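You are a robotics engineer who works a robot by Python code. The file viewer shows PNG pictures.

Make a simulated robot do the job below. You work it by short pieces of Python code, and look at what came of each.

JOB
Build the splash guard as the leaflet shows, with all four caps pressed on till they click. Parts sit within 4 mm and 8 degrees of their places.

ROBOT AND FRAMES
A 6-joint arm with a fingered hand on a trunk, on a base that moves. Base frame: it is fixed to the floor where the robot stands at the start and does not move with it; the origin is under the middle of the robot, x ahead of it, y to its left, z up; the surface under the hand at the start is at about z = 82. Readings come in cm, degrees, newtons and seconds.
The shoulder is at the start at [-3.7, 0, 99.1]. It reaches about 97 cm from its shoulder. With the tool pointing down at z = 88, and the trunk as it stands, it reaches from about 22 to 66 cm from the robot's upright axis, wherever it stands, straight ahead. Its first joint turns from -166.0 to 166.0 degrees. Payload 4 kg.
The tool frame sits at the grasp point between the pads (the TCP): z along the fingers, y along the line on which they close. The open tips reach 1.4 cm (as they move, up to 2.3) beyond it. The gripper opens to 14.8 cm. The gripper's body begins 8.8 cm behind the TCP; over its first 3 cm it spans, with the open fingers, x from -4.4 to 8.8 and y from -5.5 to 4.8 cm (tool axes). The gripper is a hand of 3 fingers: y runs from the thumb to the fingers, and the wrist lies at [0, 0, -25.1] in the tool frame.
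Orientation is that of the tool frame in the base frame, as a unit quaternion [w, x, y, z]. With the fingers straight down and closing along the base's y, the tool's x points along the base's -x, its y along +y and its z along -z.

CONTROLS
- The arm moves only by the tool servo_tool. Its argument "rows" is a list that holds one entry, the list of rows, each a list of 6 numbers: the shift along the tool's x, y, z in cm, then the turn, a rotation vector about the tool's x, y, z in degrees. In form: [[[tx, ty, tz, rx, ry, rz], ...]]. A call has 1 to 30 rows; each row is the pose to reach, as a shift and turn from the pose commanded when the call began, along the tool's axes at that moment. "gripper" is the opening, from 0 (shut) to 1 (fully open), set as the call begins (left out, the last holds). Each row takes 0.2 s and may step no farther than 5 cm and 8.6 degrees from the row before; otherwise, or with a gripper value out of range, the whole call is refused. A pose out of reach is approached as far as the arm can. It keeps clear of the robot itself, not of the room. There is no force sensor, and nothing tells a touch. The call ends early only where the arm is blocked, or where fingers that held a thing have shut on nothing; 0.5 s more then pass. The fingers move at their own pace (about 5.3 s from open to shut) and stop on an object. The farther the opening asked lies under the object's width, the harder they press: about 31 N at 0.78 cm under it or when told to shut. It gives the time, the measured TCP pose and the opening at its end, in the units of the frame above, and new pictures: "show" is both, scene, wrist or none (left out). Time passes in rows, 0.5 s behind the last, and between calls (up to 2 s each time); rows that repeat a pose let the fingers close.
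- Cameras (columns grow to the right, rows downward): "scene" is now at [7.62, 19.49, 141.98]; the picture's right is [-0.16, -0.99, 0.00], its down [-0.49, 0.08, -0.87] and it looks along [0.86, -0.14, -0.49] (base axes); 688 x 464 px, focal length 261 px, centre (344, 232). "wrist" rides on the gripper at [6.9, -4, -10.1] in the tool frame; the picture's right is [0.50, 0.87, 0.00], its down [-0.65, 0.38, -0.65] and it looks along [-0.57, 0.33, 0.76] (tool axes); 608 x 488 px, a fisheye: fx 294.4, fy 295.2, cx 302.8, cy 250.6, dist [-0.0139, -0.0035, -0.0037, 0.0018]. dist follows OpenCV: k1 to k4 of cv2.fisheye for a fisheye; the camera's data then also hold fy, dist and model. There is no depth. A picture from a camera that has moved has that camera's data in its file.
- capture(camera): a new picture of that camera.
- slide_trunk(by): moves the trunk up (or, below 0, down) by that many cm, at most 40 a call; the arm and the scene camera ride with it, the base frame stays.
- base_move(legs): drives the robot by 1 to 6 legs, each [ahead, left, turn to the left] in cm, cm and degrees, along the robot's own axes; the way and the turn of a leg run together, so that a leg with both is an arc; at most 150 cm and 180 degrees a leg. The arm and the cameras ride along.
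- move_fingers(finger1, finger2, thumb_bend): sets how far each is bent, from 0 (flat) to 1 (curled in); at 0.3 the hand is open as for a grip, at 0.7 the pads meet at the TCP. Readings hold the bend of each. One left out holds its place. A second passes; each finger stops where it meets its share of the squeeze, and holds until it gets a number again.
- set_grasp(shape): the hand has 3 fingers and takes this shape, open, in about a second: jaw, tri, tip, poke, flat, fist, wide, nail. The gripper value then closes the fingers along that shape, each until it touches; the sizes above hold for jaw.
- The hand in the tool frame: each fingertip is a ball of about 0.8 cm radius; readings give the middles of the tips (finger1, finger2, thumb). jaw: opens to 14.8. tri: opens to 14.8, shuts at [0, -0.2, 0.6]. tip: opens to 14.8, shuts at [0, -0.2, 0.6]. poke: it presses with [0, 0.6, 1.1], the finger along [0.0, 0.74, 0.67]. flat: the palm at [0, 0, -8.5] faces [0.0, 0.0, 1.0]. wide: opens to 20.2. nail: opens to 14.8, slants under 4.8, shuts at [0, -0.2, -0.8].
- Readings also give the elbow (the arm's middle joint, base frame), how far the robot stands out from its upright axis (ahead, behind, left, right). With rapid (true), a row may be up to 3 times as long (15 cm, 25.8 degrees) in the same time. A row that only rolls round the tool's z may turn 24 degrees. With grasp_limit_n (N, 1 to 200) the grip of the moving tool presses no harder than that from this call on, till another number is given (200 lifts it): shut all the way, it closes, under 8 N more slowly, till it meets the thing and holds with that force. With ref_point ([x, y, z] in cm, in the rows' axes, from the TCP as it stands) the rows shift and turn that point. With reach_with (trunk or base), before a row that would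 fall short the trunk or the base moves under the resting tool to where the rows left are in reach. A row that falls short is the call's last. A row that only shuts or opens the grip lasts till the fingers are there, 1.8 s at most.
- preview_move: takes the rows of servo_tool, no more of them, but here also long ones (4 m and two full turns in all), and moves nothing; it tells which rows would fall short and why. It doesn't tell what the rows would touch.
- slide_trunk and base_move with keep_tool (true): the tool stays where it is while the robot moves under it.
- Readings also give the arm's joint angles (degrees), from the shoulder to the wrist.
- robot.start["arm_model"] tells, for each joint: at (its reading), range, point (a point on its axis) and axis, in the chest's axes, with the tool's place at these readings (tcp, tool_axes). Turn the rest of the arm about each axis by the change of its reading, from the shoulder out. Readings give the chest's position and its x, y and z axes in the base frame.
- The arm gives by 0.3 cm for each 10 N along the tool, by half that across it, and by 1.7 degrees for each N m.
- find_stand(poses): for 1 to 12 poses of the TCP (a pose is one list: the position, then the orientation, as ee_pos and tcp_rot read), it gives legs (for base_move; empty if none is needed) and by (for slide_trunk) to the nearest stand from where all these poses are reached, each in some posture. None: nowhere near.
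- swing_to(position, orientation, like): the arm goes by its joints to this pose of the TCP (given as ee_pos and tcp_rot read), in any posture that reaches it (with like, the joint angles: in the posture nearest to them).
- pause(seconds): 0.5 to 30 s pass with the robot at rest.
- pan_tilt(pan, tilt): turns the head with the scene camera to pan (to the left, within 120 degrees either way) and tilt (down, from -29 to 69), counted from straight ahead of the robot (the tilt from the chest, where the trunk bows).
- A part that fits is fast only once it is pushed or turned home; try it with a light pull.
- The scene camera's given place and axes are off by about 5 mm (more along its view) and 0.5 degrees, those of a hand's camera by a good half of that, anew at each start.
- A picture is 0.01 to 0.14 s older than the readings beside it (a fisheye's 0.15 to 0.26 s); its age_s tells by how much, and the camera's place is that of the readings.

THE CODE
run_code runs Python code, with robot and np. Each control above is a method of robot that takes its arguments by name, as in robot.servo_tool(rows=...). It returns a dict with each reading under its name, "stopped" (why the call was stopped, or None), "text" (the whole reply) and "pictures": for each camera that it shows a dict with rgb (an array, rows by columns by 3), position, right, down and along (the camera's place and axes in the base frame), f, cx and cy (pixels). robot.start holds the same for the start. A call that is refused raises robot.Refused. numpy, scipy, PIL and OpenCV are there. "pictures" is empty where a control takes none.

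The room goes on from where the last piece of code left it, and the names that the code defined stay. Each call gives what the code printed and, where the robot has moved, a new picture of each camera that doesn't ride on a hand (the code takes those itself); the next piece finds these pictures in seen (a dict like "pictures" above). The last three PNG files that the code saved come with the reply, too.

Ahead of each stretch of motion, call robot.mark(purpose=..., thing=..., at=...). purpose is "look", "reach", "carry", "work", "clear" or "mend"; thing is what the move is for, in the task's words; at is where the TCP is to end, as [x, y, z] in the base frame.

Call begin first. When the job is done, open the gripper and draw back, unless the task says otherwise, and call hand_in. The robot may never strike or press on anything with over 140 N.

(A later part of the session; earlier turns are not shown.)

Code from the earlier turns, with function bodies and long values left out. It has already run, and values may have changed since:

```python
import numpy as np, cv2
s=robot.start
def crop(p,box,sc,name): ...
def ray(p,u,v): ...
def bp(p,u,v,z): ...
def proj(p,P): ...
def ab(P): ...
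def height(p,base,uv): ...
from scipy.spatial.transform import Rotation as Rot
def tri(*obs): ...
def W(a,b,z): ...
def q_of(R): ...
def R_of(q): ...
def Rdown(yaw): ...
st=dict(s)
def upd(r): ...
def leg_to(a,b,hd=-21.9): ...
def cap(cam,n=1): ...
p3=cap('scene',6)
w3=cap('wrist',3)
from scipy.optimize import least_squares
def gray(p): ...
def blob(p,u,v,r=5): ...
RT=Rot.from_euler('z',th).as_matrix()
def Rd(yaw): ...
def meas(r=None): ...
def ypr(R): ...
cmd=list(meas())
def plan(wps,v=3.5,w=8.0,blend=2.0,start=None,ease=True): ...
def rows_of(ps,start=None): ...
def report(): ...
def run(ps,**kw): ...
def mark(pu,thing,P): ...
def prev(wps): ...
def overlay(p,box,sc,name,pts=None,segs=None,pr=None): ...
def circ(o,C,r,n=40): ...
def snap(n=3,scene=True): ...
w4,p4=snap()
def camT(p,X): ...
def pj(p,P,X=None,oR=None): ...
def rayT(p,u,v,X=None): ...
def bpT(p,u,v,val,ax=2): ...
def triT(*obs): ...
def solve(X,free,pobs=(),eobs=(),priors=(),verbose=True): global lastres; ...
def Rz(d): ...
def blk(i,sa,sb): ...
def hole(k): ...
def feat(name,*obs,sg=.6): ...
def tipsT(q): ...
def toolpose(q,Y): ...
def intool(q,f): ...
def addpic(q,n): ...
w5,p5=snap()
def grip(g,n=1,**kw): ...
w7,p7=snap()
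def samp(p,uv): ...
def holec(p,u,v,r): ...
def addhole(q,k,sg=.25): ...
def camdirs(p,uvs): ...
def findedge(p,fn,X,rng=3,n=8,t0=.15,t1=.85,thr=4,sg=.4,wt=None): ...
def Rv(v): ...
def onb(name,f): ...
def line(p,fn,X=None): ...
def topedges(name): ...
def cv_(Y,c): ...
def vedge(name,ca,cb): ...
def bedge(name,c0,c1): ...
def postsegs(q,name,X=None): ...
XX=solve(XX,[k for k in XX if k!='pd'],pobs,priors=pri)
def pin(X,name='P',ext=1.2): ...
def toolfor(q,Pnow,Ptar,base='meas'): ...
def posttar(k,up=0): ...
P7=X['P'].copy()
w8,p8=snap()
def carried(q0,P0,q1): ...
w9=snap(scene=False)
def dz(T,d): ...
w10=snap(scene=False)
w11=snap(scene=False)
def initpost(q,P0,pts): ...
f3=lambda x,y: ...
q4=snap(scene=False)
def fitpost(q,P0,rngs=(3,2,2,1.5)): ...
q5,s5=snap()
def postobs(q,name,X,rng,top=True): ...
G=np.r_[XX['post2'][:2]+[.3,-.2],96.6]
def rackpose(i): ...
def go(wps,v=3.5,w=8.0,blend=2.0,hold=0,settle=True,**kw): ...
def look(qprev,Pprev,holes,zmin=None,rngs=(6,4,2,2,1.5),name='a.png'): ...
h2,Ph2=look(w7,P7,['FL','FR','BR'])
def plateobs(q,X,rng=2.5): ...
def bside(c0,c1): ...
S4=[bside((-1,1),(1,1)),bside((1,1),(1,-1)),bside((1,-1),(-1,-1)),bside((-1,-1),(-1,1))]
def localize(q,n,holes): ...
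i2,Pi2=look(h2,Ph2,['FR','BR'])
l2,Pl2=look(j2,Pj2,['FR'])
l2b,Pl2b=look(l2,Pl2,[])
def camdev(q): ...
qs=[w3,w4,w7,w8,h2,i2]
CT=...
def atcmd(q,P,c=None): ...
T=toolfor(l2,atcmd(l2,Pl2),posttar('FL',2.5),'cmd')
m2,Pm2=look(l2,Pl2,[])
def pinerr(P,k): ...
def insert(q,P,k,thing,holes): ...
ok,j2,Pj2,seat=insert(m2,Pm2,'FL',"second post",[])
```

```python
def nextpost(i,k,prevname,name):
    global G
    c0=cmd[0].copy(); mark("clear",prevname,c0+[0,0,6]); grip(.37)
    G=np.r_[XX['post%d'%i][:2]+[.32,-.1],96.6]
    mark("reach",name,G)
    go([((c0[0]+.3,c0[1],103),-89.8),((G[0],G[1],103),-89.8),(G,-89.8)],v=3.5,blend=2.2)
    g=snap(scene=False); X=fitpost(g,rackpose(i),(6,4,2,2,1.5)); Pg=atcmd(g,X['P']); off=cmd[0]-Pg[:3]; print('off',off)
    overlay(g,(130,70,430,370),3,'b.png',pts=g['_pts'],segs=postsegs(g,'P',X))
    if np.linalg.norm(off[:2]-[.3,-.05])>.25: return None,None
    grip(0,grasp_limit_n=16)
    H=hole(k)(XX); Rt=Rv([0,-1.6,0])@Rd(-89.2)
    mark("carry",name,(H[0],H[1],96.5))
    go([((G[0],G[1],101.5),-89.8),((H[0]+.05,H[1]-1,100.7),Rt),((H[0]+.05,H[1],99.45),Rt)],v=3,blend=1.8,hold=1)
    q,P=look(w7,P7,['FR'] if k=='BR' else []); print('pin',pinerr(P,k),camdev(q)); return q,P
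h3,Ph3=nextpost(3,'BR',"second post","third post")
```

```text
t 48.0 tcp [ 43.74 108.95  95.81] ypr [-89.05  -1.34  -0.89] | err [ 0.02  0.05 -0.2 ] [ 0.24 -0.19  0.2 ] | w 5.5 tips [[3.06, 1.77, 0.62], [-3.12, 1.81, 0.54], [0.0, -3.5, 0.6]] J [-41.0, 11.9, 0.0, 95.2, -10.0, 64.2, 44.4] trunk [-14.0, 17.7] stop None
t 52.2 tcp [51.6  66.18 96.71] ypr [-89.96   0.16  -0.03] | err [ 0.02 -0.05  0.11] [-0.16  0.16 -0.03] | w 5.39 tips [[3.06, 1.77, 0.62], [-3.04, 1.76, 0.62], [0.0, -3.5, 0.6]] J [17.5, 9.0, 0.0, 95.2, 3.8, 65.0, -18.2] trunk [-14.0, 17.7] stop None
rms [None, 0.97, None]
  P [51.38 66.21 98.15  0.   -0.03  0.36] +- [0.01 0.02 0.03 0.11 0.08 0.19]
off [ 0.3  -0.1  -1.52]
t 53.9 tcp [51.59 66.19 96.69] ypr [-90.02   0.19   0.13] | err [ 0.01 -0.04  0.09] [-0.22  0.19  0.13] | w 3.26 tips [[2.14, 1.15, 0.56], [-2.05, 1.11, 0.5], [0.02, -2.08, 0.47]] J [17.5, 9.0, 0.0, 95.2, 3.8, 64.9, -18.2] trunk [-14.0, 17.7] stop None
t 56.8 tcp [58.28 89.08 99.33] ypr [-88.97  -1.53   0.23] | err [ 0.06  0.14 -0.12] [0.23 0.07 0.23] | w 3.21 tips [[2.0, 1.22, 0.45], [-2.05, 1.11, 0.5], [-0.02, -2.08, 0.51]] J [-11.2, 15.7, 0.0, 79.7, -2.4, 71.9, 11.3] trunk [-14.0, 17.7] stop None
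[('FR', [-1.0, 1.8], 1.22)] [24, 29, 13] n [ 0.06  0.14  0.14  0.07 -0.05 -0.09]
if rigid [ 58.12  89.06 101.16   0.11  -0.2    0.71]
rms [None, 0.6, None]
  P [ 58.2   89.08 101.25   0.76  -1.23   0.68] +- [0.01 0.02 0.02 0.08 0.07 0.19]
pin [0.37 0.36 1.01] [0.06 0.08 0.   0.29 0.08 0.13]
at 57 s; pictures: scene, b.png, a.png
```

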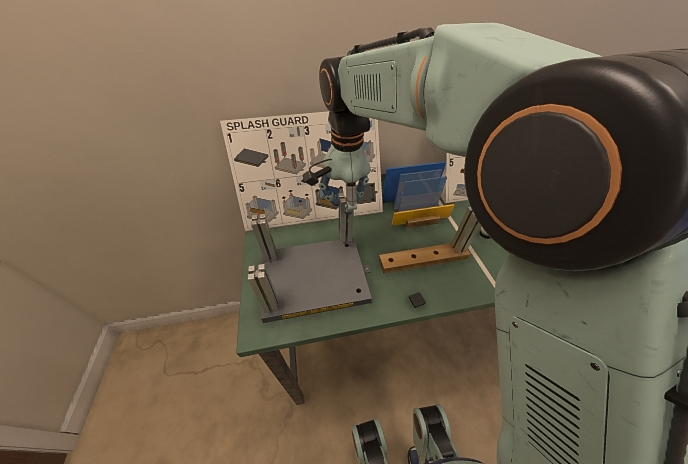

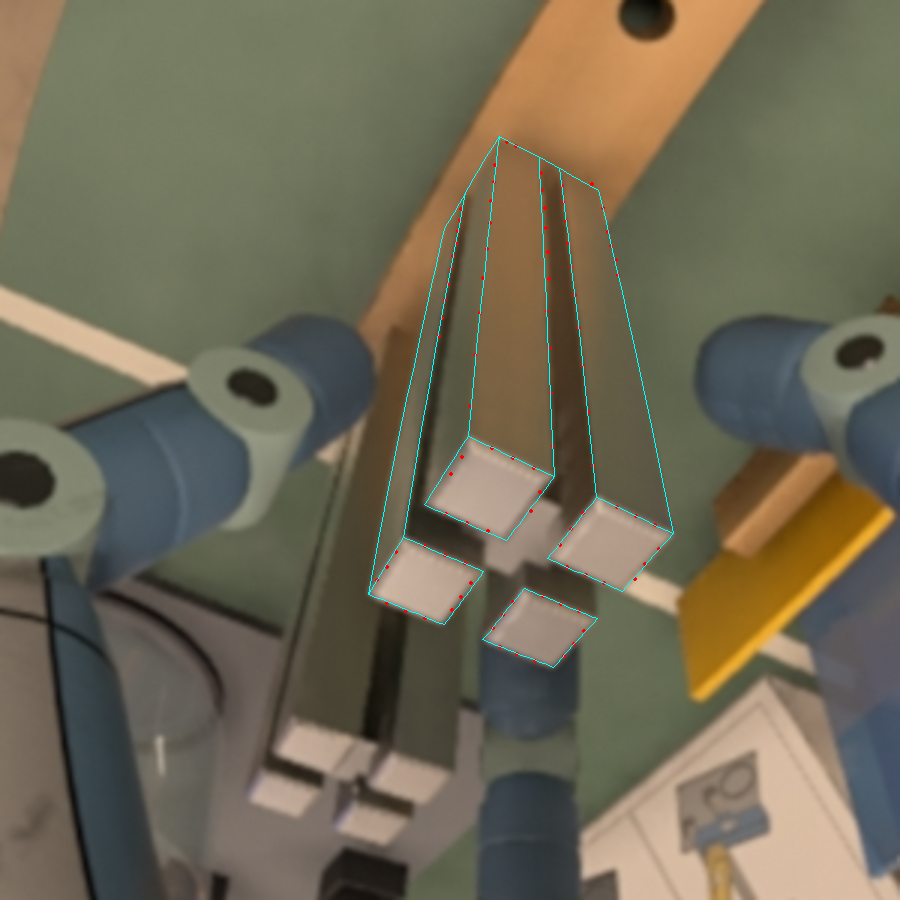

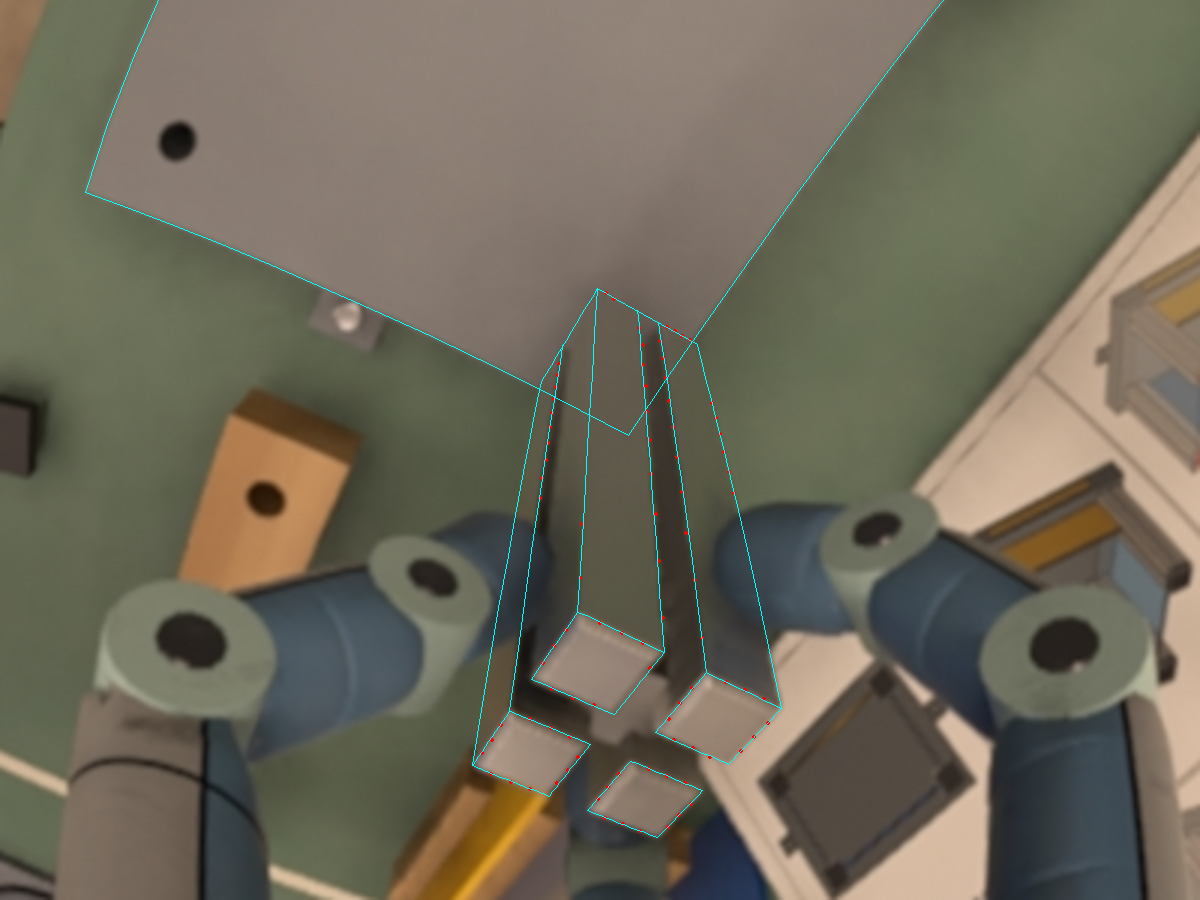

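```python
def place(q,P,k,thing,holes):
    go([toolfor(q,P,posttar(k,2.55),'cmd')],hold=1)
    q1,P1=look(q,P,holes); e=pinerr(P1,k); print('pin',e)
    if np.linalg.norm(e[:2])>.3: return False,q1,P1
    seat=(cmd[0]-[e[0],e[1],e[2]+2.0],cmd[1])
    mark("work",thing,seat[0])
    run([dz(seat,d) for d in(2.5,2.3,2.0,1.65,1.45)])
    q2,P2=look(q1,P1,holes); Pr=carried(q1,P1,q2); print('pin',pinerr(P2,k))
    ok=abs(P2[2]-Pr[2])<.1 and meas()[0][2]-cmd[0][2]<.28 and P2[2]<posttar(k,1.85)[2]
    if ok:
        run([dz(seat,d) for d in(.9,.35,0,-.15)])
        q2,P2=look(q2,P2,holes,zmin=98.3); print('pin',pinerr(P2,k))
    return ok,q2,P2
ok,k3,Pk3=place(h3,Ph3,'BR',"third post",['FR']); print(ok)
```

```text
t 57.7 tcp [58.26 88.85 98.81] ypr [-89.45  -0.63  -0.7 ] | err [ 0.12  0.08 -0.18] [ 0.14 -0.27  0.07] | w 3.21 tips [[2.03, 1.29, 0.53], [-2.05, 1.11, 0.5], [-0.02, -2.08, 0.51]] J [-11.3, 16.3, 0.0, 79.5, -3.2, 72.4, 12.1] trunk [-14.0, 17.7] stop None
[('FR', [1.8, 2.0], 1.23)] [25, 28, 12] n [-0.14  0.09  0.11  0.04  0.09 -0.14]
if rigid [ 58.11  88.9  100.84  -0.12  -0.47   0.2 ]
rms [None, 0.55, None]
  P [ 58.15  88.89 100.84  -0.09  -0.37   0.26] +- [0.01 0.02 0.02 0.09 0.08 0.19]
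pin [ 0.08 -0.07  0.59]
t 59.0 tcp [58.04 88.93 97.84] ypr [-89.45  -0.29  -0.6 ] | err [-0.03  0.09 -0.01] [0.14 0.08 0.17] | w 3.1 tips [[2.03, 1.29, 0.53], [-1.97, 1.32, 0.63], [-0.04, -1.93, 0.51]] J [-11.3, 16.8, 0.0, 80.6, -3.1, 71.2, 12.2] trunk [-14.0, 17.7] stop None
[('FR', [0.1, 0.2], 1.21)] [23, 27, 12] n [ 0.11  0.06  0.37  0.03 -0.08 -0.11]
if rigid [58.12 88.98 99.87 -0.04  0.1   0.24]
rms [None, 0.58, None]
  P [58.15 89.   99.86 -0.16 -0.12  0.49] +- [0.01 0.02 0.02 0.17 0.11 0.2 ]
pin [ 0.01  0.01 -0.38]
t 60.0 tcp [58.19 88.89 96.47] ypr [-89.45  -0.29  -0.6 ] | err [0.13 0.04 0.22] [0.14 0.08 0.17] | w 3.1 tips [[2.03, 1.29, 0.53], [-1.97, 1.32, 0.63], [-0.04, -1.93, 0.51]] J [-11.2, 17.4, 0.0, 81.9, -3.1, 69.3, 12.2] trunk [-14.0, 17.7] stop None
[('FR', [0.5, 1.5], 1.23)] [25, 27, 12] n [-0.02  0.11  0.13  0.04  0.01 -0.03]
if rigid [58.12 89.01 98.4  -0.2  -0.13  0.49]
rms [None, 0.59, None]
  P [58.12 89.01 98.4  -0.21 -0.12  0.48] +- [0.01 0.02 0.02 0.12 0.09 0.21]
pin [-0.01  0.01 -1.85]
True
at 60 s; pictures: scene, a.png
```

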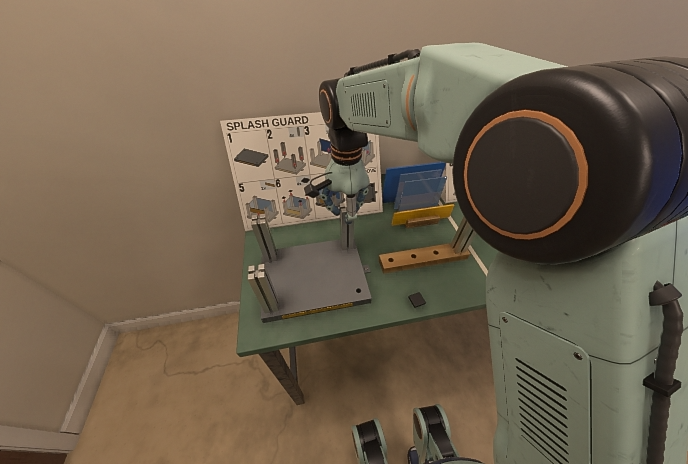

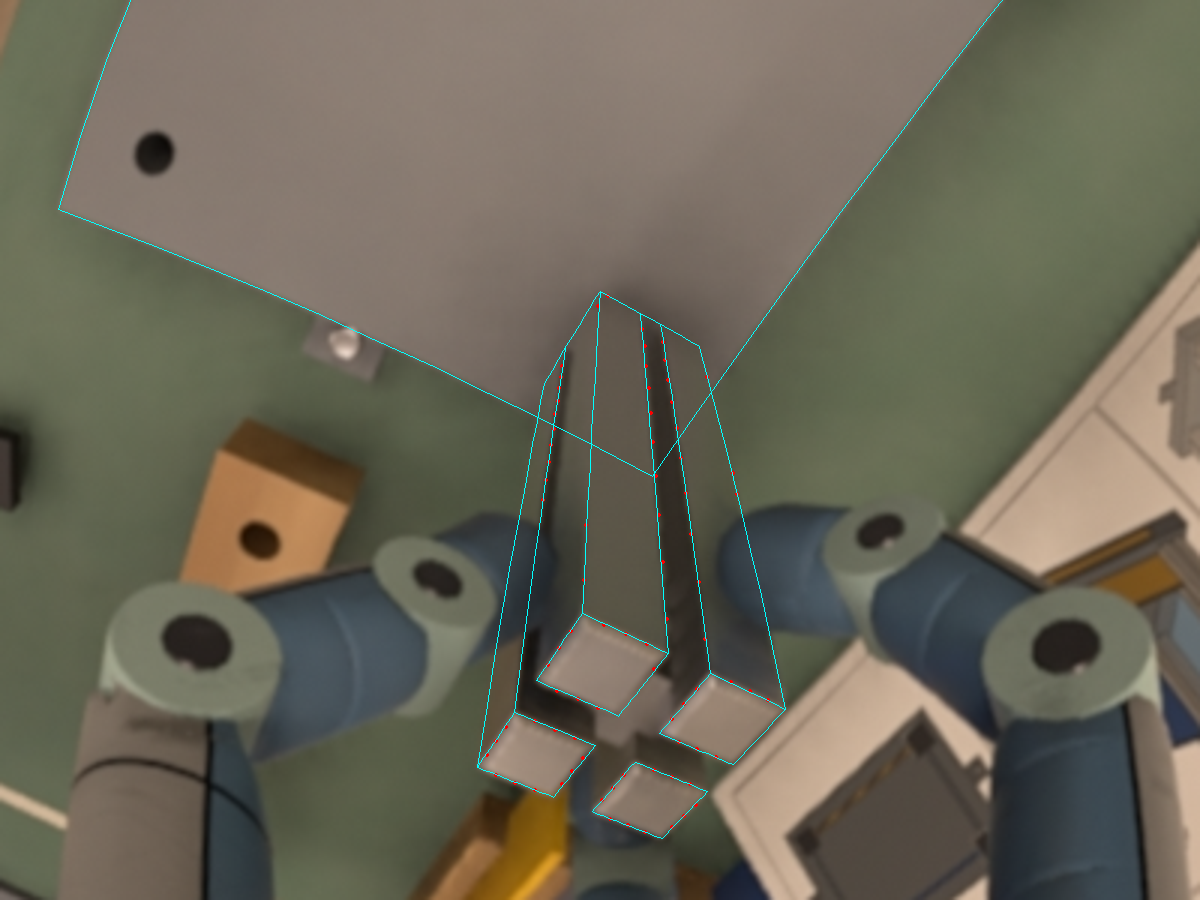

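```python
def nextpost(i,k,prevname,name):
    global G,gl
    c0=cmd[0].copy(); mark("clear",prevname,c0+[0,0,6]); grip(.37)
    G=np.r_[XX['post%d'%i][:2]+[.32,-.1],96.6]
    mark("reach",name,G)
    go([((c0[0]+.3,c0[1],103),-89.8),((G[0],G[1],103),-89.8),(G,-89.8)],v=3.5,blend=2.2)
    gl=g=snap(scene=False); X=fitpost(g,rackpose(i),(6,4,2,2,1.5)); Pg=atcmd(g,X['P']); off=cmd[0]-Pg[:3]; print('off',off)
    overlay(g,(0,0,608,488),2,'b.png',pts=g['_pts'],segs=postsegs(g,'P',X))
    if np.linalg.norm(off[:2]-[.3,-.05])>.25: return None,None
    grip(0,grasp_limit_n=16)
    H=hole(k)(XX); Rt=Rv([-.4,-.7,0])@Rd(-89.4)
    mark("carry",name,(H[0],H[1],96.5))
    go([((G[0],G[1],101.5),-89.8),((H[0]+.05,H[1]-1,100.7),Rt),((H[0],H[1]-.1,99.45),Rt)],v=3,blend=1.8,hold=1)
    q,P=look(h3,Ph3,[]); print('pin',pinerr(P,k),camdev(q)); return q,P
h4,Ph4=nextpost(4,'FR',"third post","fourth post")
```

```text
t 61.2 tcp [58.14 88.84 96.12] ypr [-89.45  -0.29  -0.6 ] | err [ 0.08 -0.01 -0.13] [0.14 0.08 0.17] | w 5.47 tips [[3.04, 1.8, 0.67], [-3.11, 1.77, 0.57], [-0.02, -3.52, 0.63]] J [-11.2, 17.5, 0.0, 82.2, -3.0, 68.9, 12.2] trunk [-14.0, 17.7] stop None
t 64.7 tcp [51.75 60.01 96.53] ypr [-89.54  -0.03  -0.16] | err [ 0.15 -0.02 -0.07] [ 0.26 -0.03 -0.16] | w 5.47 tips [[3.04, 1.8, 0.67], [-3.11, 1.77, 0.57], [-0.02, -3.52, 0.63]] J [24.8, 12.6, 0.0, 90.7, 5.3, 66.4, -26.3] trunk [-14.0, 17.7] stop None
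rms [None, 0.87, None]
  P [51.34 59.88 98.31 -0.01  0.13  0.49] +- [0.01 0.02 0.02 0.09 0.07 0.18]
off [ 0.39  0.08 -1.77]
t 66.3 tcp [51.75 60.01 96.49] ypr [-89.54  -0.03  -0.16] | err [ 0.15 -0.02 -0.11] [ 0.26 -0.03 -0.16] | w 3.09 tips [[2.04, 1.08, 0.56], [-2.13, 1.07, 0.46], [-0.04, -2.05, 0.48]] J [24.7, 12.6, 0.0, 90.7, 5.3, 66.4, -26.3] trunk [-14.0, 17.7] stop None
t 69.7 tcp [44.09 88.78 99.64] ypr [-89.61  -0.67  -0.45] | err [-0.07  0.01  0.19] [-0.21  0.03 -0.05] | w 2.99 tips [[1.97, 1.09, 0.57], [-1.97, 1.12, 0.49], [0.01, -1.95, 0.48]] J [-15.9, -4.3, 0.0, 108.4, -4.2, 64.5, 17.7] trunk [-14.0, 17.7] stop None
[] [25, 2, 10] n [-0.08  0.06  0.03  0.07  0.03 -0.13]
if rigid [ 44.02  88.85 101.34  -0.02  -0.44   0.09]
rms [None, 0.68, None]
  P [ 44.2   88.84 101.43  -0.74   1.06   0.17] +- [0.01 0.02 0.02 0.08 0.07 0.17]
pin [-0.25 -0.24  1.19] [-0.08 -0.01  0.09 -0.1  -0.03 -0.26]
at 70 s; pictures: scene, b.png, a.png
```

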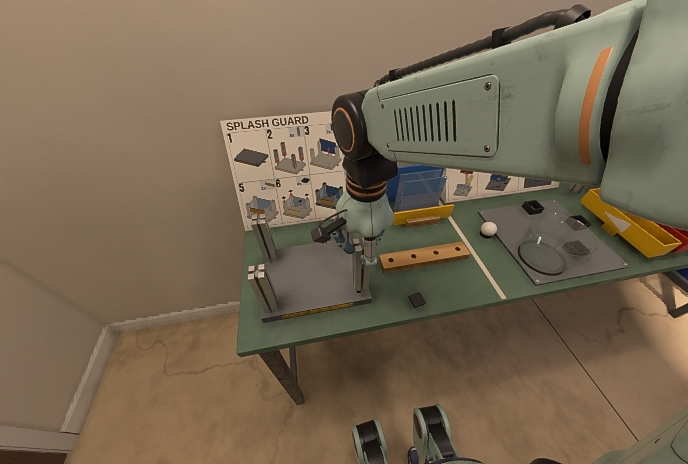

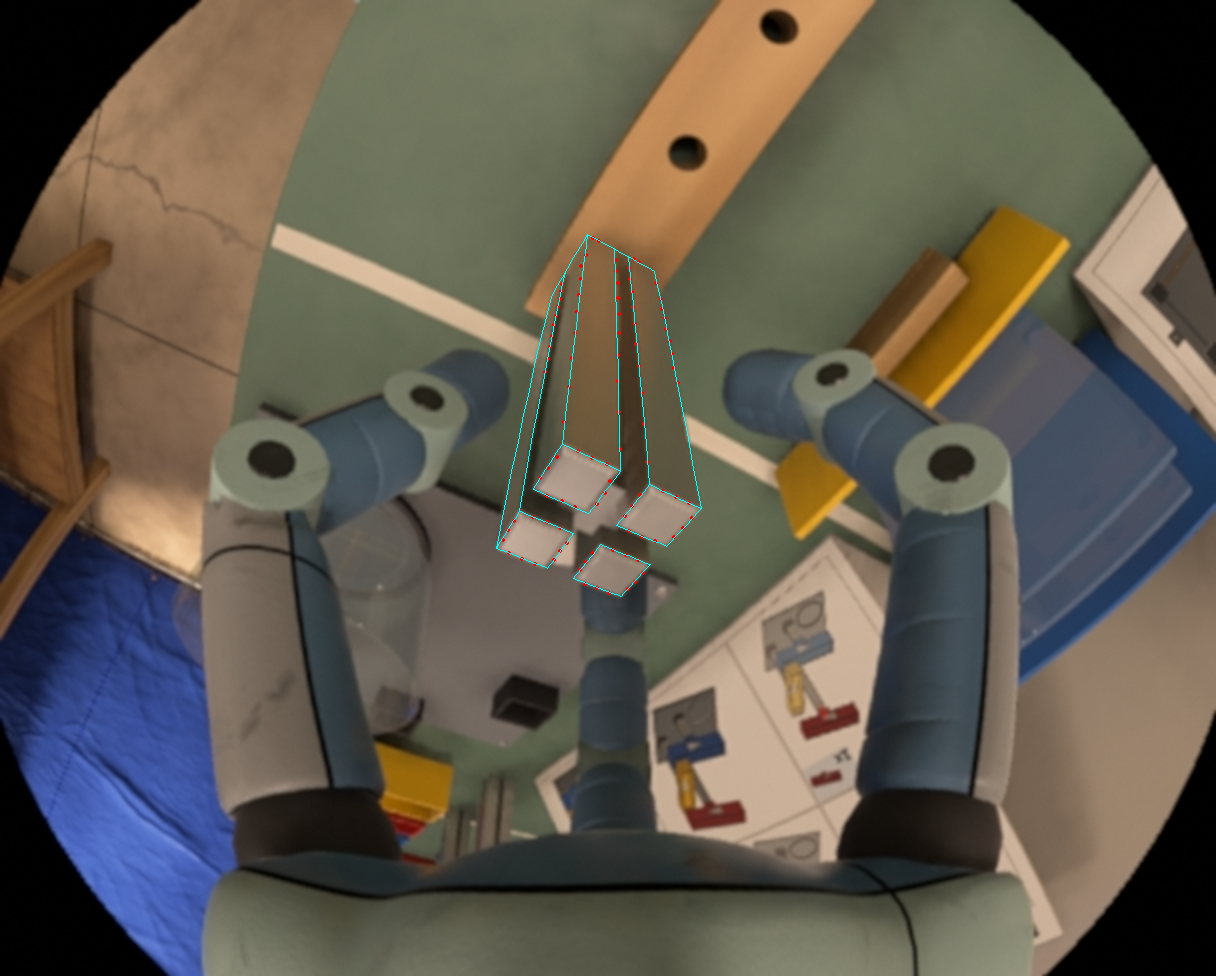

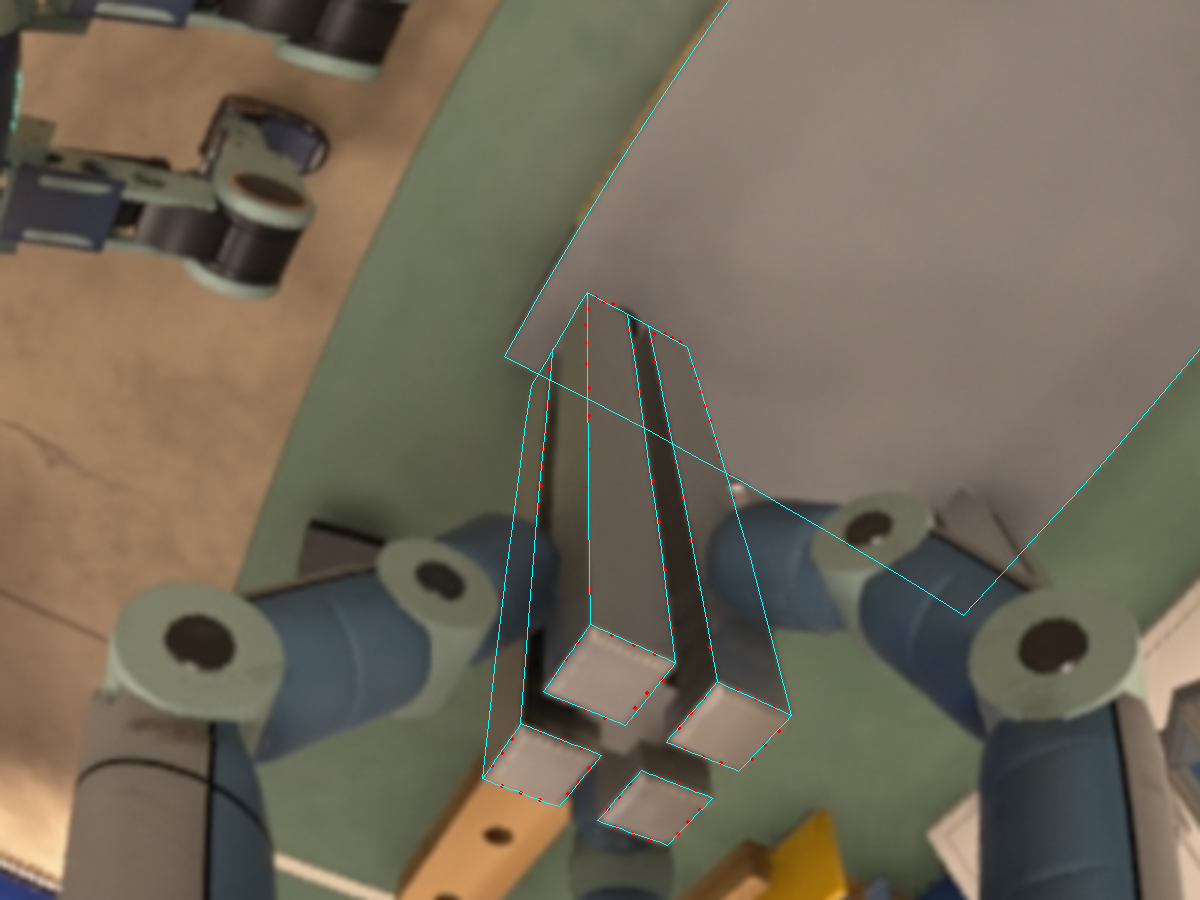

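```python
c,ax=holec(h3,100+265/3,20+498/3,6.5); RH=bpT(h3,*c,84.3); print(RH)
c,ax=holec(k3,100+260/3,20+540/3,6.5); print(bpT(k3,*c,84.3))
hole0=hole
def hole(k): return (lambda Y:RH) if k=='R1' else hole0(k)
S4.append(lambda Y:(lambda E:np.array([E[1]+(E[0]-E[1])*.07,E[1]+(E[0]-E[1])*.01]))(S4[2](Y)))
localize(h4,h4['id'],['R1']); Ph4=fitpost(h4,Ph4)['P']; print(pinerr(Ph4,'FR'))
ok,k4,Pk4=place(h4,Ph4,'FR',"fourth post",['R1']); print(ok)
```

```text
[51.2  78.67 84.3 ]
[51.2  78.65 84.3 ]
[('R1', [-0.8, 0.7], 1.62)] [25, 2, 10, 34] n [-0.08  0.07  0.02  0.07  0.03 -0.14]
rms [None, 0.68, None]
  P [ 44.19  88.85 101.42  -0.73   1.06   0.16] +- [0.01 0.02 0.02 0.08 0.07 0.17]
[-0.25 -0.23  1.18]
t 70.6 tcp [43.94 88.84 98.88] ypr [-89.29  -1.56   0.06] | err [-0.21  0.02  0.06] [-0.01  0.2  -0.28] | w 3.01 tips [[2.02, 1.22, 0.58], [-1.97, 1.12, 0.49], [0.0, -1.98, 0.4]] J [-15.6, -4.6, 0.0, 109.9, -3.9, 62.1, 16.9] trunk [-14.0, 17.7] stop None
[('R1', [0.9, -1.6], 1.97)] [25, 2, 10, 36] n [-0.04  0.03  0.06  0.03  0.01 -0.14]
if rigid [ 44.24  88.91 100.76  -0.18   0.25   0.44]
rms [None, 0.53, None]
  P [ 44.3   88.9  100.76  -0.23   0.76   0.  ] +- [0.01 0.02 0.02 0.12 0.09 0.18]
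pin [-0.07 -0.04  0.52]
t 71.9 tcp [44.04 88.91 97.63] ypr [-89.29  -1.62   0.16] | err [-0.18  0.06 -0.12] [-0.    0.13 -0.18] | w 3.04 tips [[2.02, 1.22, 0.58], [-2.02, 1.35, 0.51], [0.0, -1.98, 0.4]] J [-15.5, -3.9, 0.0, 111.1, -3.9, 60.3, 17.0] trunk [-14.0, 17.7] stop None
[('R1', [1.2, 4.8], 1.79)] [24, 2, 9, 38] n [ 0.1  -0.02  0.32 -0.   -0.1   0.05]
if rigid [44.4  88.9  99.82 -0.19  0.77  0.19]
rms [None, 0.52, None]
  P [44.41 88.91 99.82 -0.26  0.77  0.74] +- [0.01 0.02 0.02 0.14 0.11 0.18]
pin [ 0.04 -0.04 -0.42]
t 72.8 tcp [44.22 88.88 96.32] ypr [-89.29  -1.65  -0.  ] | err [-0.    0.02  0.17] [-0.01  0.1  -0.34] | w 3.02 tips [[2.02, 1.22, 0.58], [-1.99, 1.2, 0.52], [-0.01, -1.99, 0.51]] J [-15.4, -3.1, 0.0, 112.4, -4.0, 58.0, 17.0] trunk [-14.0, 17.7] stop None
[('R1', [3.5, 4.6], 2.51)] [23, 2, 8, 38] n [ 0.02  0.05  0.05  0.06 -0.04 -0.03]
if rigid [44.32 88.9  98.23 -0.2   0.58  0.77]
rms [None, 0.53, None]
  P [44.31 88.9  98.26 -0.19  0.4   0.76] +- [0.01 0.02 0.02 0.11 0.09 0.19]
pin [ 0.04 -0.03 -1.98]
True
at 73 s; pictures: scene, a.png
```

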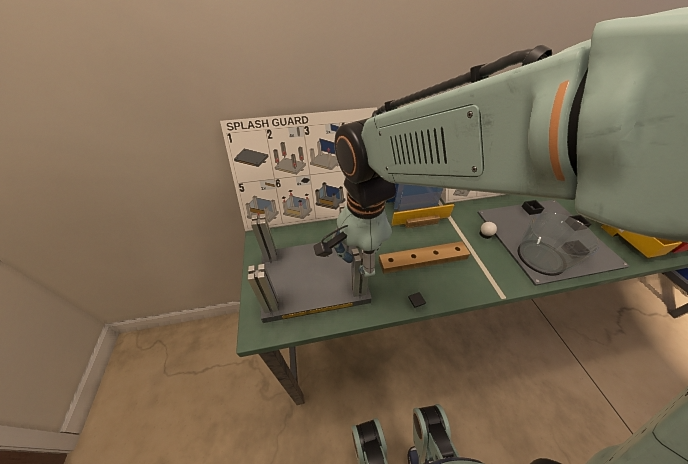

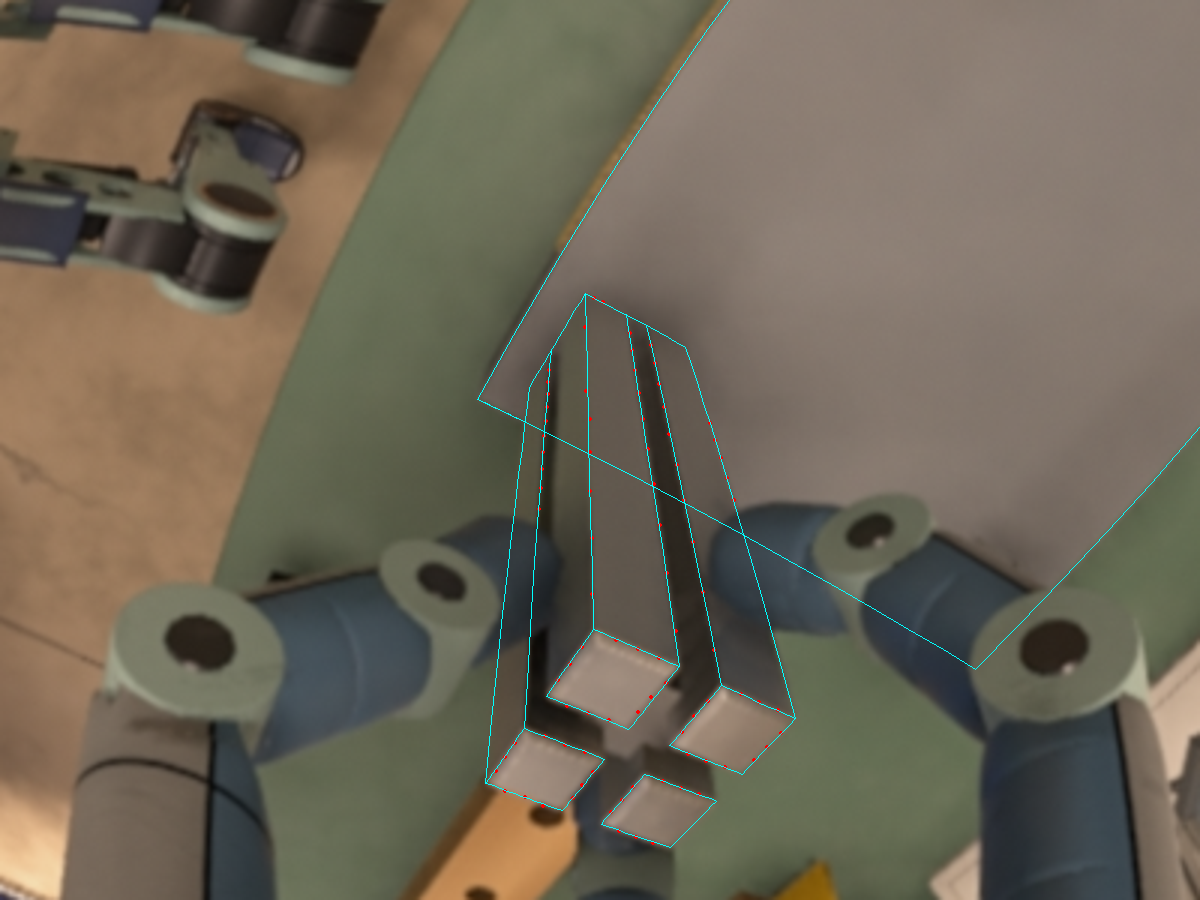

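```python
fw=lambda x,y:(w3,160+x/6,120+y/6); fs=lambda x,y:(p3,240+x/5,150+y/5)
PC={}
for n,(a1,b1,a2,b2) in dict(blue=((68,803),(1029,62),(916,1133),(735,97)),c2=((262,740),(1011,97),(882,997),(802,122)),c1=((322,603),(1033,135),(975,880),(824,161)),yel=((354,163),(1071,273),(1166,568),(770,314))).items():
    R_,e1_=triT(fw(*a1),fs(*b1)); L_,e2_=triT(fw(*a2),fs(*b2)); PC[n]=(R_+L_)/2; print(n,R_,L_,e1_,e2_,np.linalg.norm(R_-L_))
print('yel bottom',bpT(*fw(420,74),PC['yel'][0]-.2,0),bpT(*fw(1140,445),PC['yel'][0]-.2,0),'c1',bpT(*fw(472,258),PC['c1'][0]-.2,0),'blue',bpT(*fw(258,440),PC['blue'][0]-.2,0))
print('leaf',XX['f_leafR'],XX['f_leafL'],XX['f_eggL'],XX['f_cap'])
print('leaf top R',bpT(p3,215+1132/7,100+50/7,XX['f_leafR'][1],1),'egg top L',bpT(p7,447,100,XX['f_eggL'][1],1))
sc_=seen['scene']
print('egg R bottom',bpT(p4,565,188,82.4),'top',bpT(p7,574,90,bpT(p4,565,188,82.4)[1],1))
poses=[list(W(*x))+q_of(RT@Rd(y)) for x,y in [((76,65,93),-90),((76,65,110),-90),((58,99,113),-90),((58,99,96),-90),((51,109,113),0),((51,109,96),0),((51,89,113),0),((51,89,96),0),((44,99,88),-90),((63,65,86),-90)]]
print(robot.find_stand(poses=poses)['text'])
crop(w7,(190,300,310,430),8,'a.png')
```

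```text
blue [74.96 55.61 95.43] [74.76 73.85 95.43] [0.02, 0.02] [0.02, 0.02] 18.234015399928268
c2 [71.28 58.56 95.75] [71.41 70.99 95.6 ] [0.04, 0.04] [0.06, 0.06] 12.429118704975261
c1 [68.3  58.54 95.29] [68.02 70.89 95.42] [0.02, 0.02] [0.03, 0.03] 12.35939885388529
yel [64.61 55.58 87.74] [64.63 73.9  87.61] [0.0, 0.0] [0.1, 0.1] 18.315168414599448
yel bottom [64.42 55.65 82.82] [64.42 73.84 82.63] c1 [67.96 58.46 82.53] blue [74.66 55.7  82.7 ]
leaf [70.92 74.77 82.55] [ 70.82 116.77  82.32] [70.9  53.6  82.66] [39.95 75.8  83.14]
leaf top R [ 86.65  74.77 108.26] egg top L [ 86.76  53.6  108.58]
egg R bottom [70.54  9.59 82.4 ] top [ 87.96   9.59 107.94]
legs: [[15.0, -7.5, 0.0]]
by: 10.0
at 73 s; pictures: scene, a.png
```

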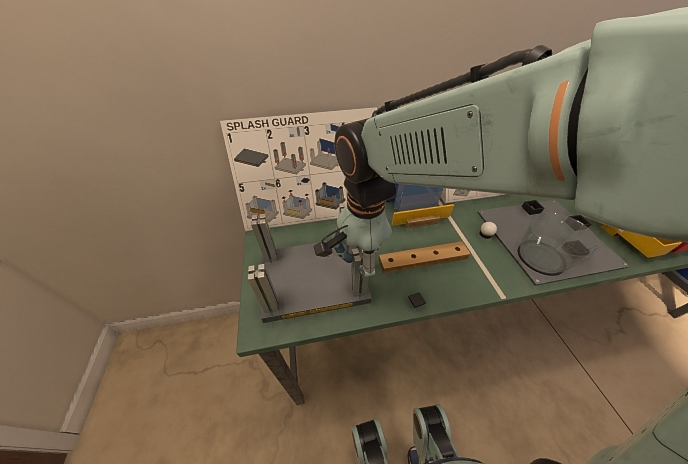

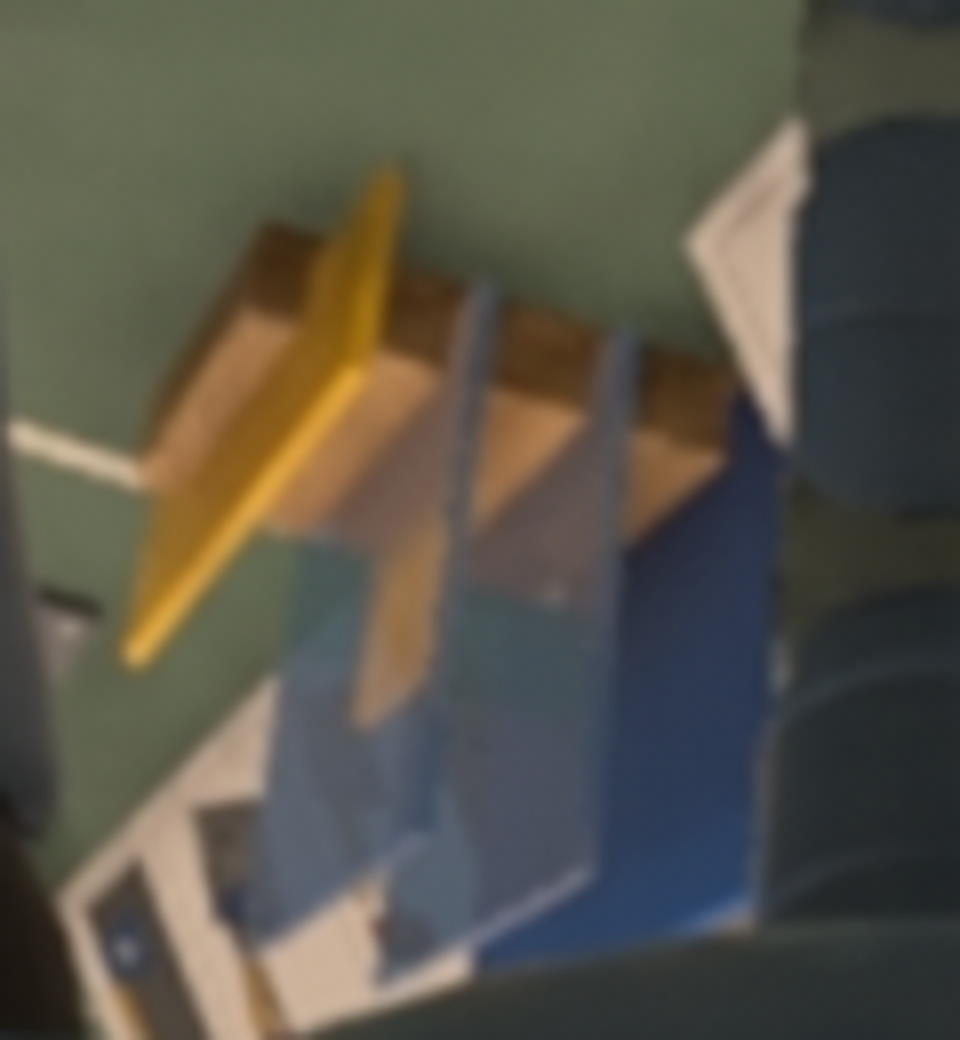

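```python
crop(w7,(0,30,130,230),5,'a.png'); crop(w4,(0,0,220,130),5,'b.png'); crop(i2,(0,20,230,260),5,'c.png')
```

```text
at 73 s; pictures: a.png, b.png, c.png
```

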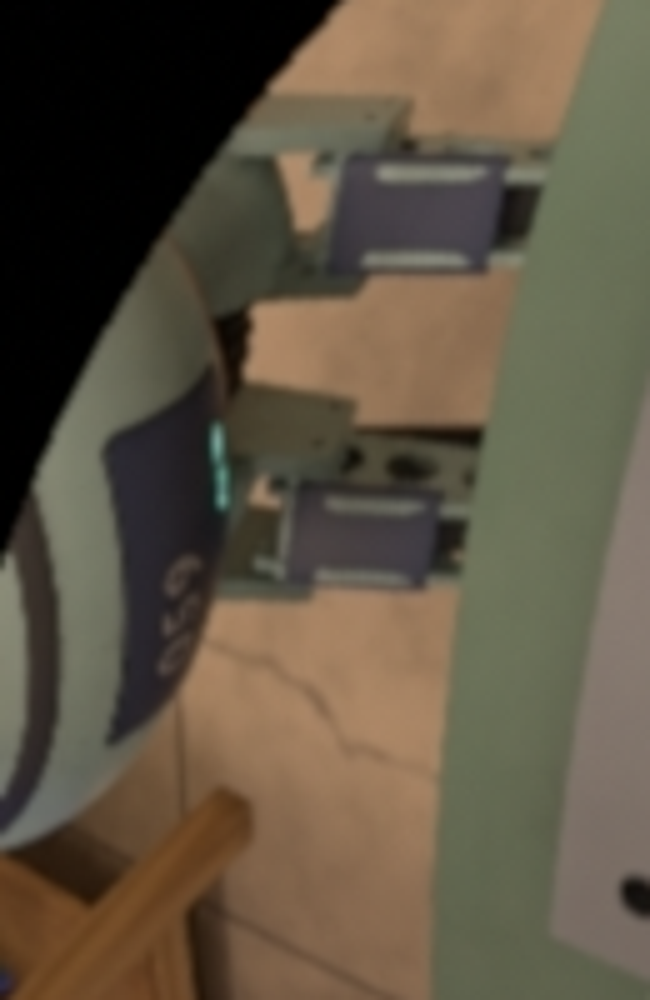

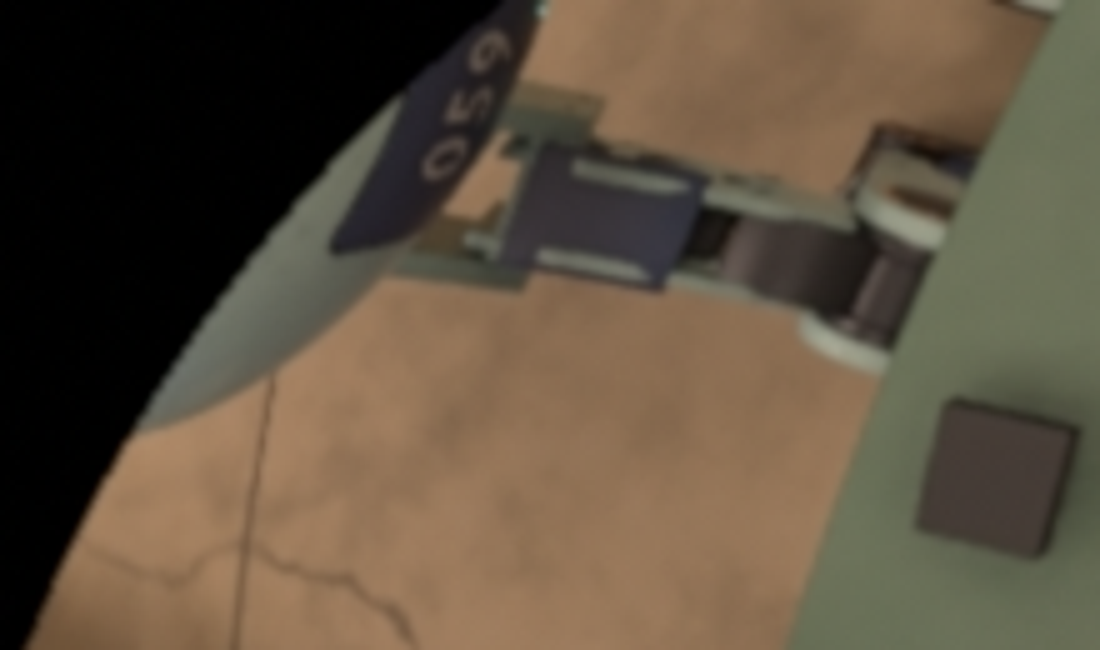

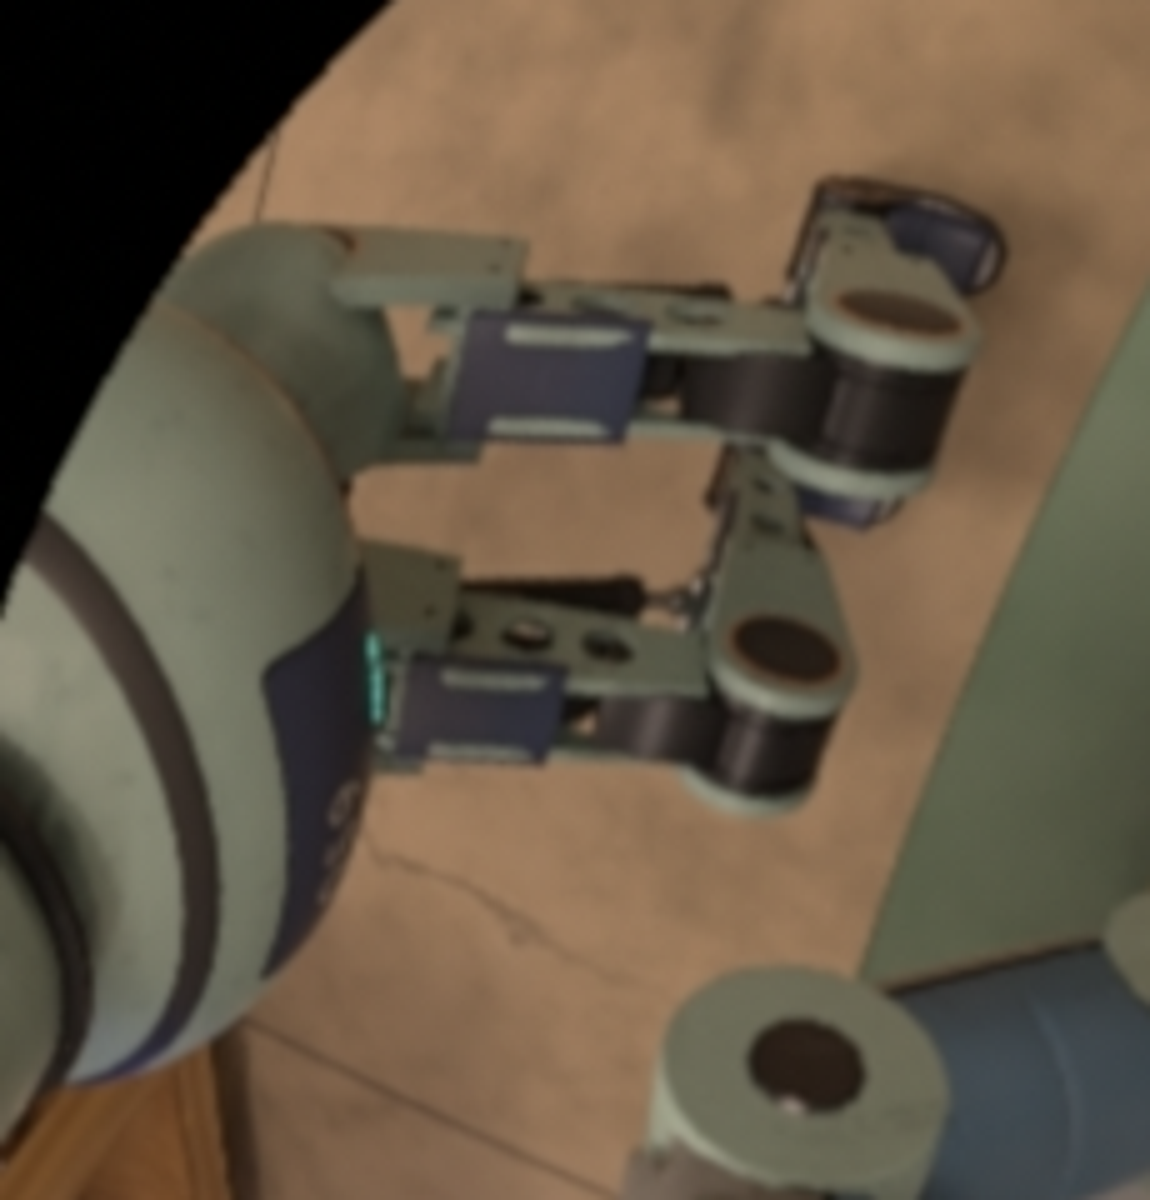

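```python
print('led',triT((w7,222/5,30+506/5),(i2,378/5,20+722/5),(w4,542/5,12/5)))
print('knee R',triT((w4,928/5,203/5),(i2,787/5,20+648/5)))
print('thigh plate',triT((w4,706/5,177/5),(i2,567/5,20+668/5),(w7,443/5,30+492/5)))
print('table edge',bpT(i2,1000/5,20+580/5,82.3),bpT(w4,900/5,340/5,82.3))
print('stool legs',bpT(w4,118/2,303/2,0),bpT(w4,117/2,497/2,0),bpT(gl,106/2,248/2,0),bpT(gl,103/2,467/2,0))
print('tarp',bpT(w4,0/2+5,495/2,0),bpT(w4,198/2,595/2,0))
print(ab([*st['robot x, y, heading'][:2],0]),ab(st['chest position']))
AM=s['arm_model']; JI=[0,1,3,4,5,6]
def fk(J):
    P=np.array(AM['tcp'],float); R=np.array(AM['tool_axes']).T; pts=np.array(AM['point'],float)
    for i in JI[::-1]:
        dR=Rv(np.array(AM['axis'][i])*(J[i]-AM['at'][i])); c=np.array(AM['point'][i],float); P=c+dR@(P-c); R=dR@R; pts[i+1:]=c+(pts[i+1:]-c)@dR.T
    return P,R,pts
def chest(r=None): r=r or st; return RT.T@np.array(r['chest position']),RT.T@np.array(r['chest axes']).T
def ik(P,R,ch=None,J0=None):
    co,cR=ch or chest(); J0=np.array(J0 if J0 is not None else st['joint angles'],float)
    def f(x):
        J=np.zeros(7); J[JI]=x; p_,r_,_=fk(J); return np.r_[co+cR@p_-P,20*Rot.from_matrix((cR@r_).T@R).as_rotvec()]
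    rg=np.array(AM['range'])[JI]; s_=least_squares(f,np.clip(J0[JI],rg[:,0]+.1,rg[:,1]-.1),bounds=(rg[:,0],rg[:,1])); J=np.zeros(7); J[JI]=s_.x
    return np.round(J,0),round(float(np.linalg.norm(s_.fun)),2)
co,cR=chest(); print(co+cR@fk(st['joint angles'])[0],cmd[0])
for d in([10,0,0],[12,0,6],[12,0,10],[15,0,10]):
    print(d)
    for x,y in [((75,64.7,94.5),-90),((75,64.7,111),-90),((58,99,112),-90),((51,109,112),0),((51,109,96),0),((51,89,96),0),((44,99,88.5),-90),((64.6,64.7,87),-90),((40,76,83.5),-90),((44,89,99),-90)]:
        print('  ',x,y,*ik(np.array(x,float),Rd(y),(co+d,cR)))
```

```text
led (array([11.41, 80.68, 65.34]), [0.08, 0.05, 0.03])
knee R (array([19.81, 73.45, 36.36]), [0.52, 0.52])
thigh plate (array([10.47, 72.49, 44.9 ]), [0.1, 0.14, 0.14])
table edge [ 36.05 103.8   82.3 ] [36.54 77.59 82.3 ]
stool legs [-46.59  -5.02  -0.  ] [-48.41 -82.21   0.  ] [-47.31  -5.36   0.  ] [-48.16 -80.86   0.  ]
tarp [-120.61 -123.2     0.  ] [ -12.53 -117.12    0.  ]
[ 7.77 79.49  0.  ] [ 1.06 78.93 99.69]
[44.24 88.9  96.35] [44.22 88.86 96.15]
[10, 0, 0]
   (75, 64.7, 94.5) -90 [ 15.  32.   0.  61.   3.  76. -15.] 0.0
   (75, 64.7, 111) -90 [ 16.  42.   0.  12.   3. 114. -14.] 0.24
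   (58, 99, 112) -90 [-29.   5.   0.  76.  -5.  89.  29.] 0.0
   (51, 109, 112) 0 [-46.   6.   0.  77.  -8.  89. -44.] 0.0
   (51, 109, 96) 0 [-43.   9.   0.  99.  -9.  63. -43.] 0.0
   (51, 89, 96) 0 [-17.  -6.   0. 117.  -4.  58. -71.] 0.0
   (44, 99, 88.5) -90 [-36.  -1.   0. 127. -10.  45.  43.] 0.0
   (64.6, 64.7, 87) -90 [ 18.  20.   0.  95.   4.  54. -19.] 0.0
   (40, 76, 83.5) -90 [  8.  -9.   0. 147.   3.  31. -10.] 0.03
   (44, 89, 99) -90 [-22. -18.   0. 125.  -5.  63.  24.] 0.0
[12, 0, 6]
   (75, 64.7, 94.5) -90 [ 15.  31.   0.  73.   3.  65. -16.] 0.0
   (75, 64.7, 111) -90 [ 16.  27.   0.  52.   3.  90. -15.] 0.0
   (58, 99, 112) -90 [-29.   3.   0.  90.  -6.  78.  31.] 0.0
   (51, 109, 112) 0 [-46.   4.   0.  91.  -8.  78. -42.] 0.0
   (51, 109, 96) 0 [-43.  11.   0. 107. -10.  53. -41.] 0.0
   (51, 89, 96) 0 [-17.  -4.   0. 126.  -5.  47. -69.] 0.0
   (44, 99, 88.5) -90 [-37.   4.   0. 134. -13.  34.  48.] 0.0
   (64.6, 64.7, 87) -90 [ 18.  23.   0. 102.   5.  44. -20.] 0.0
   (40, 76, 83.5) -90 [  8.   3.   0. 147.   4.  23. -11.] 2.17
   (44, 89, 99) -90 [-22. -16.   0. 134.  -6.  52.  26.] 0.0
[12, 0, 10]
   (75, 64.7, 94.5) -90 [ 15.  33.   0.  76.   3.  60. -16.] 0.0
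   (75, 64.7, 111) -90 [ 16.  27.   0.  59.   3.  83. -15.] 0.0
   (58, 99, 112) -90 [-29.   3.   0.  95.  -6.  72.  31.] 0.0
   (51, 109, 112) 0 [-46.   5.   0.  96.  -9.  72. -42.] 0.0
   (51, 109, 96) 0 [-43.  15.   0. 110. -11.  47. -40.] 0.0
   (51, 89, 96) 0 [-17.   0.   0. 128.  -5.  40. -69.] 0.0
   (44, 99, 88.5) -90 [-36.  10.   0. 135. -15.  26.  50.] 0.0
   (64.6, 64.7, 87) -90 [ 18.  27.   0. 103.   5.  39. -21.] 0.0
   (40, 76, 83.5) -90 [  8.  12.   0. 147.   6.  15. -13.] 2.3
   (44, 89, 99) -90 [-22. -12.   0. 137.  -6.  44.  26.] 0.0
[15, 0, 10]
   (75, 64.7, 94.5) -90 [ 16.  29.   0.  84.   4.  57. -17.] 0.0
   (75, 64.7, 111) -90 [ 17.  21.   0.  69.   3.  79. -16.] 0.0
   (58, 99, 112) -90 [-31.  -0.   0. 100.  -6.  70.  33.] 0.0
   (51, 109, 112) 0 [-49.   2.   0. 100.  -9.  71. -38.] 0.0
   (51, 109, 96) 0 [-45.  12.   0. 114. -11.  46. -37.] 0.0
   (51, 89, 96) 0 [-18.  -3.   0. 133.  -6.  39. -67.] 0.0
   (44, 99, 88.5) -90 [-40.   8.   0. 139. -18.  25.  56.] 0.0
   (64.6, 64.7, 87) -90 [ 19.  24.   0. 109.   6.  36. -23.] 0.0
   (40, 76, 83.5) -90 [  9.  13.   0. 147.   5.  18. -13.] 4.16
   (44, 89, 99) -90 [-24. -16.   0. 142.  -7.  43.  30.] 0.0
at 73 s; pictures: none, as the robot has not moved
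```

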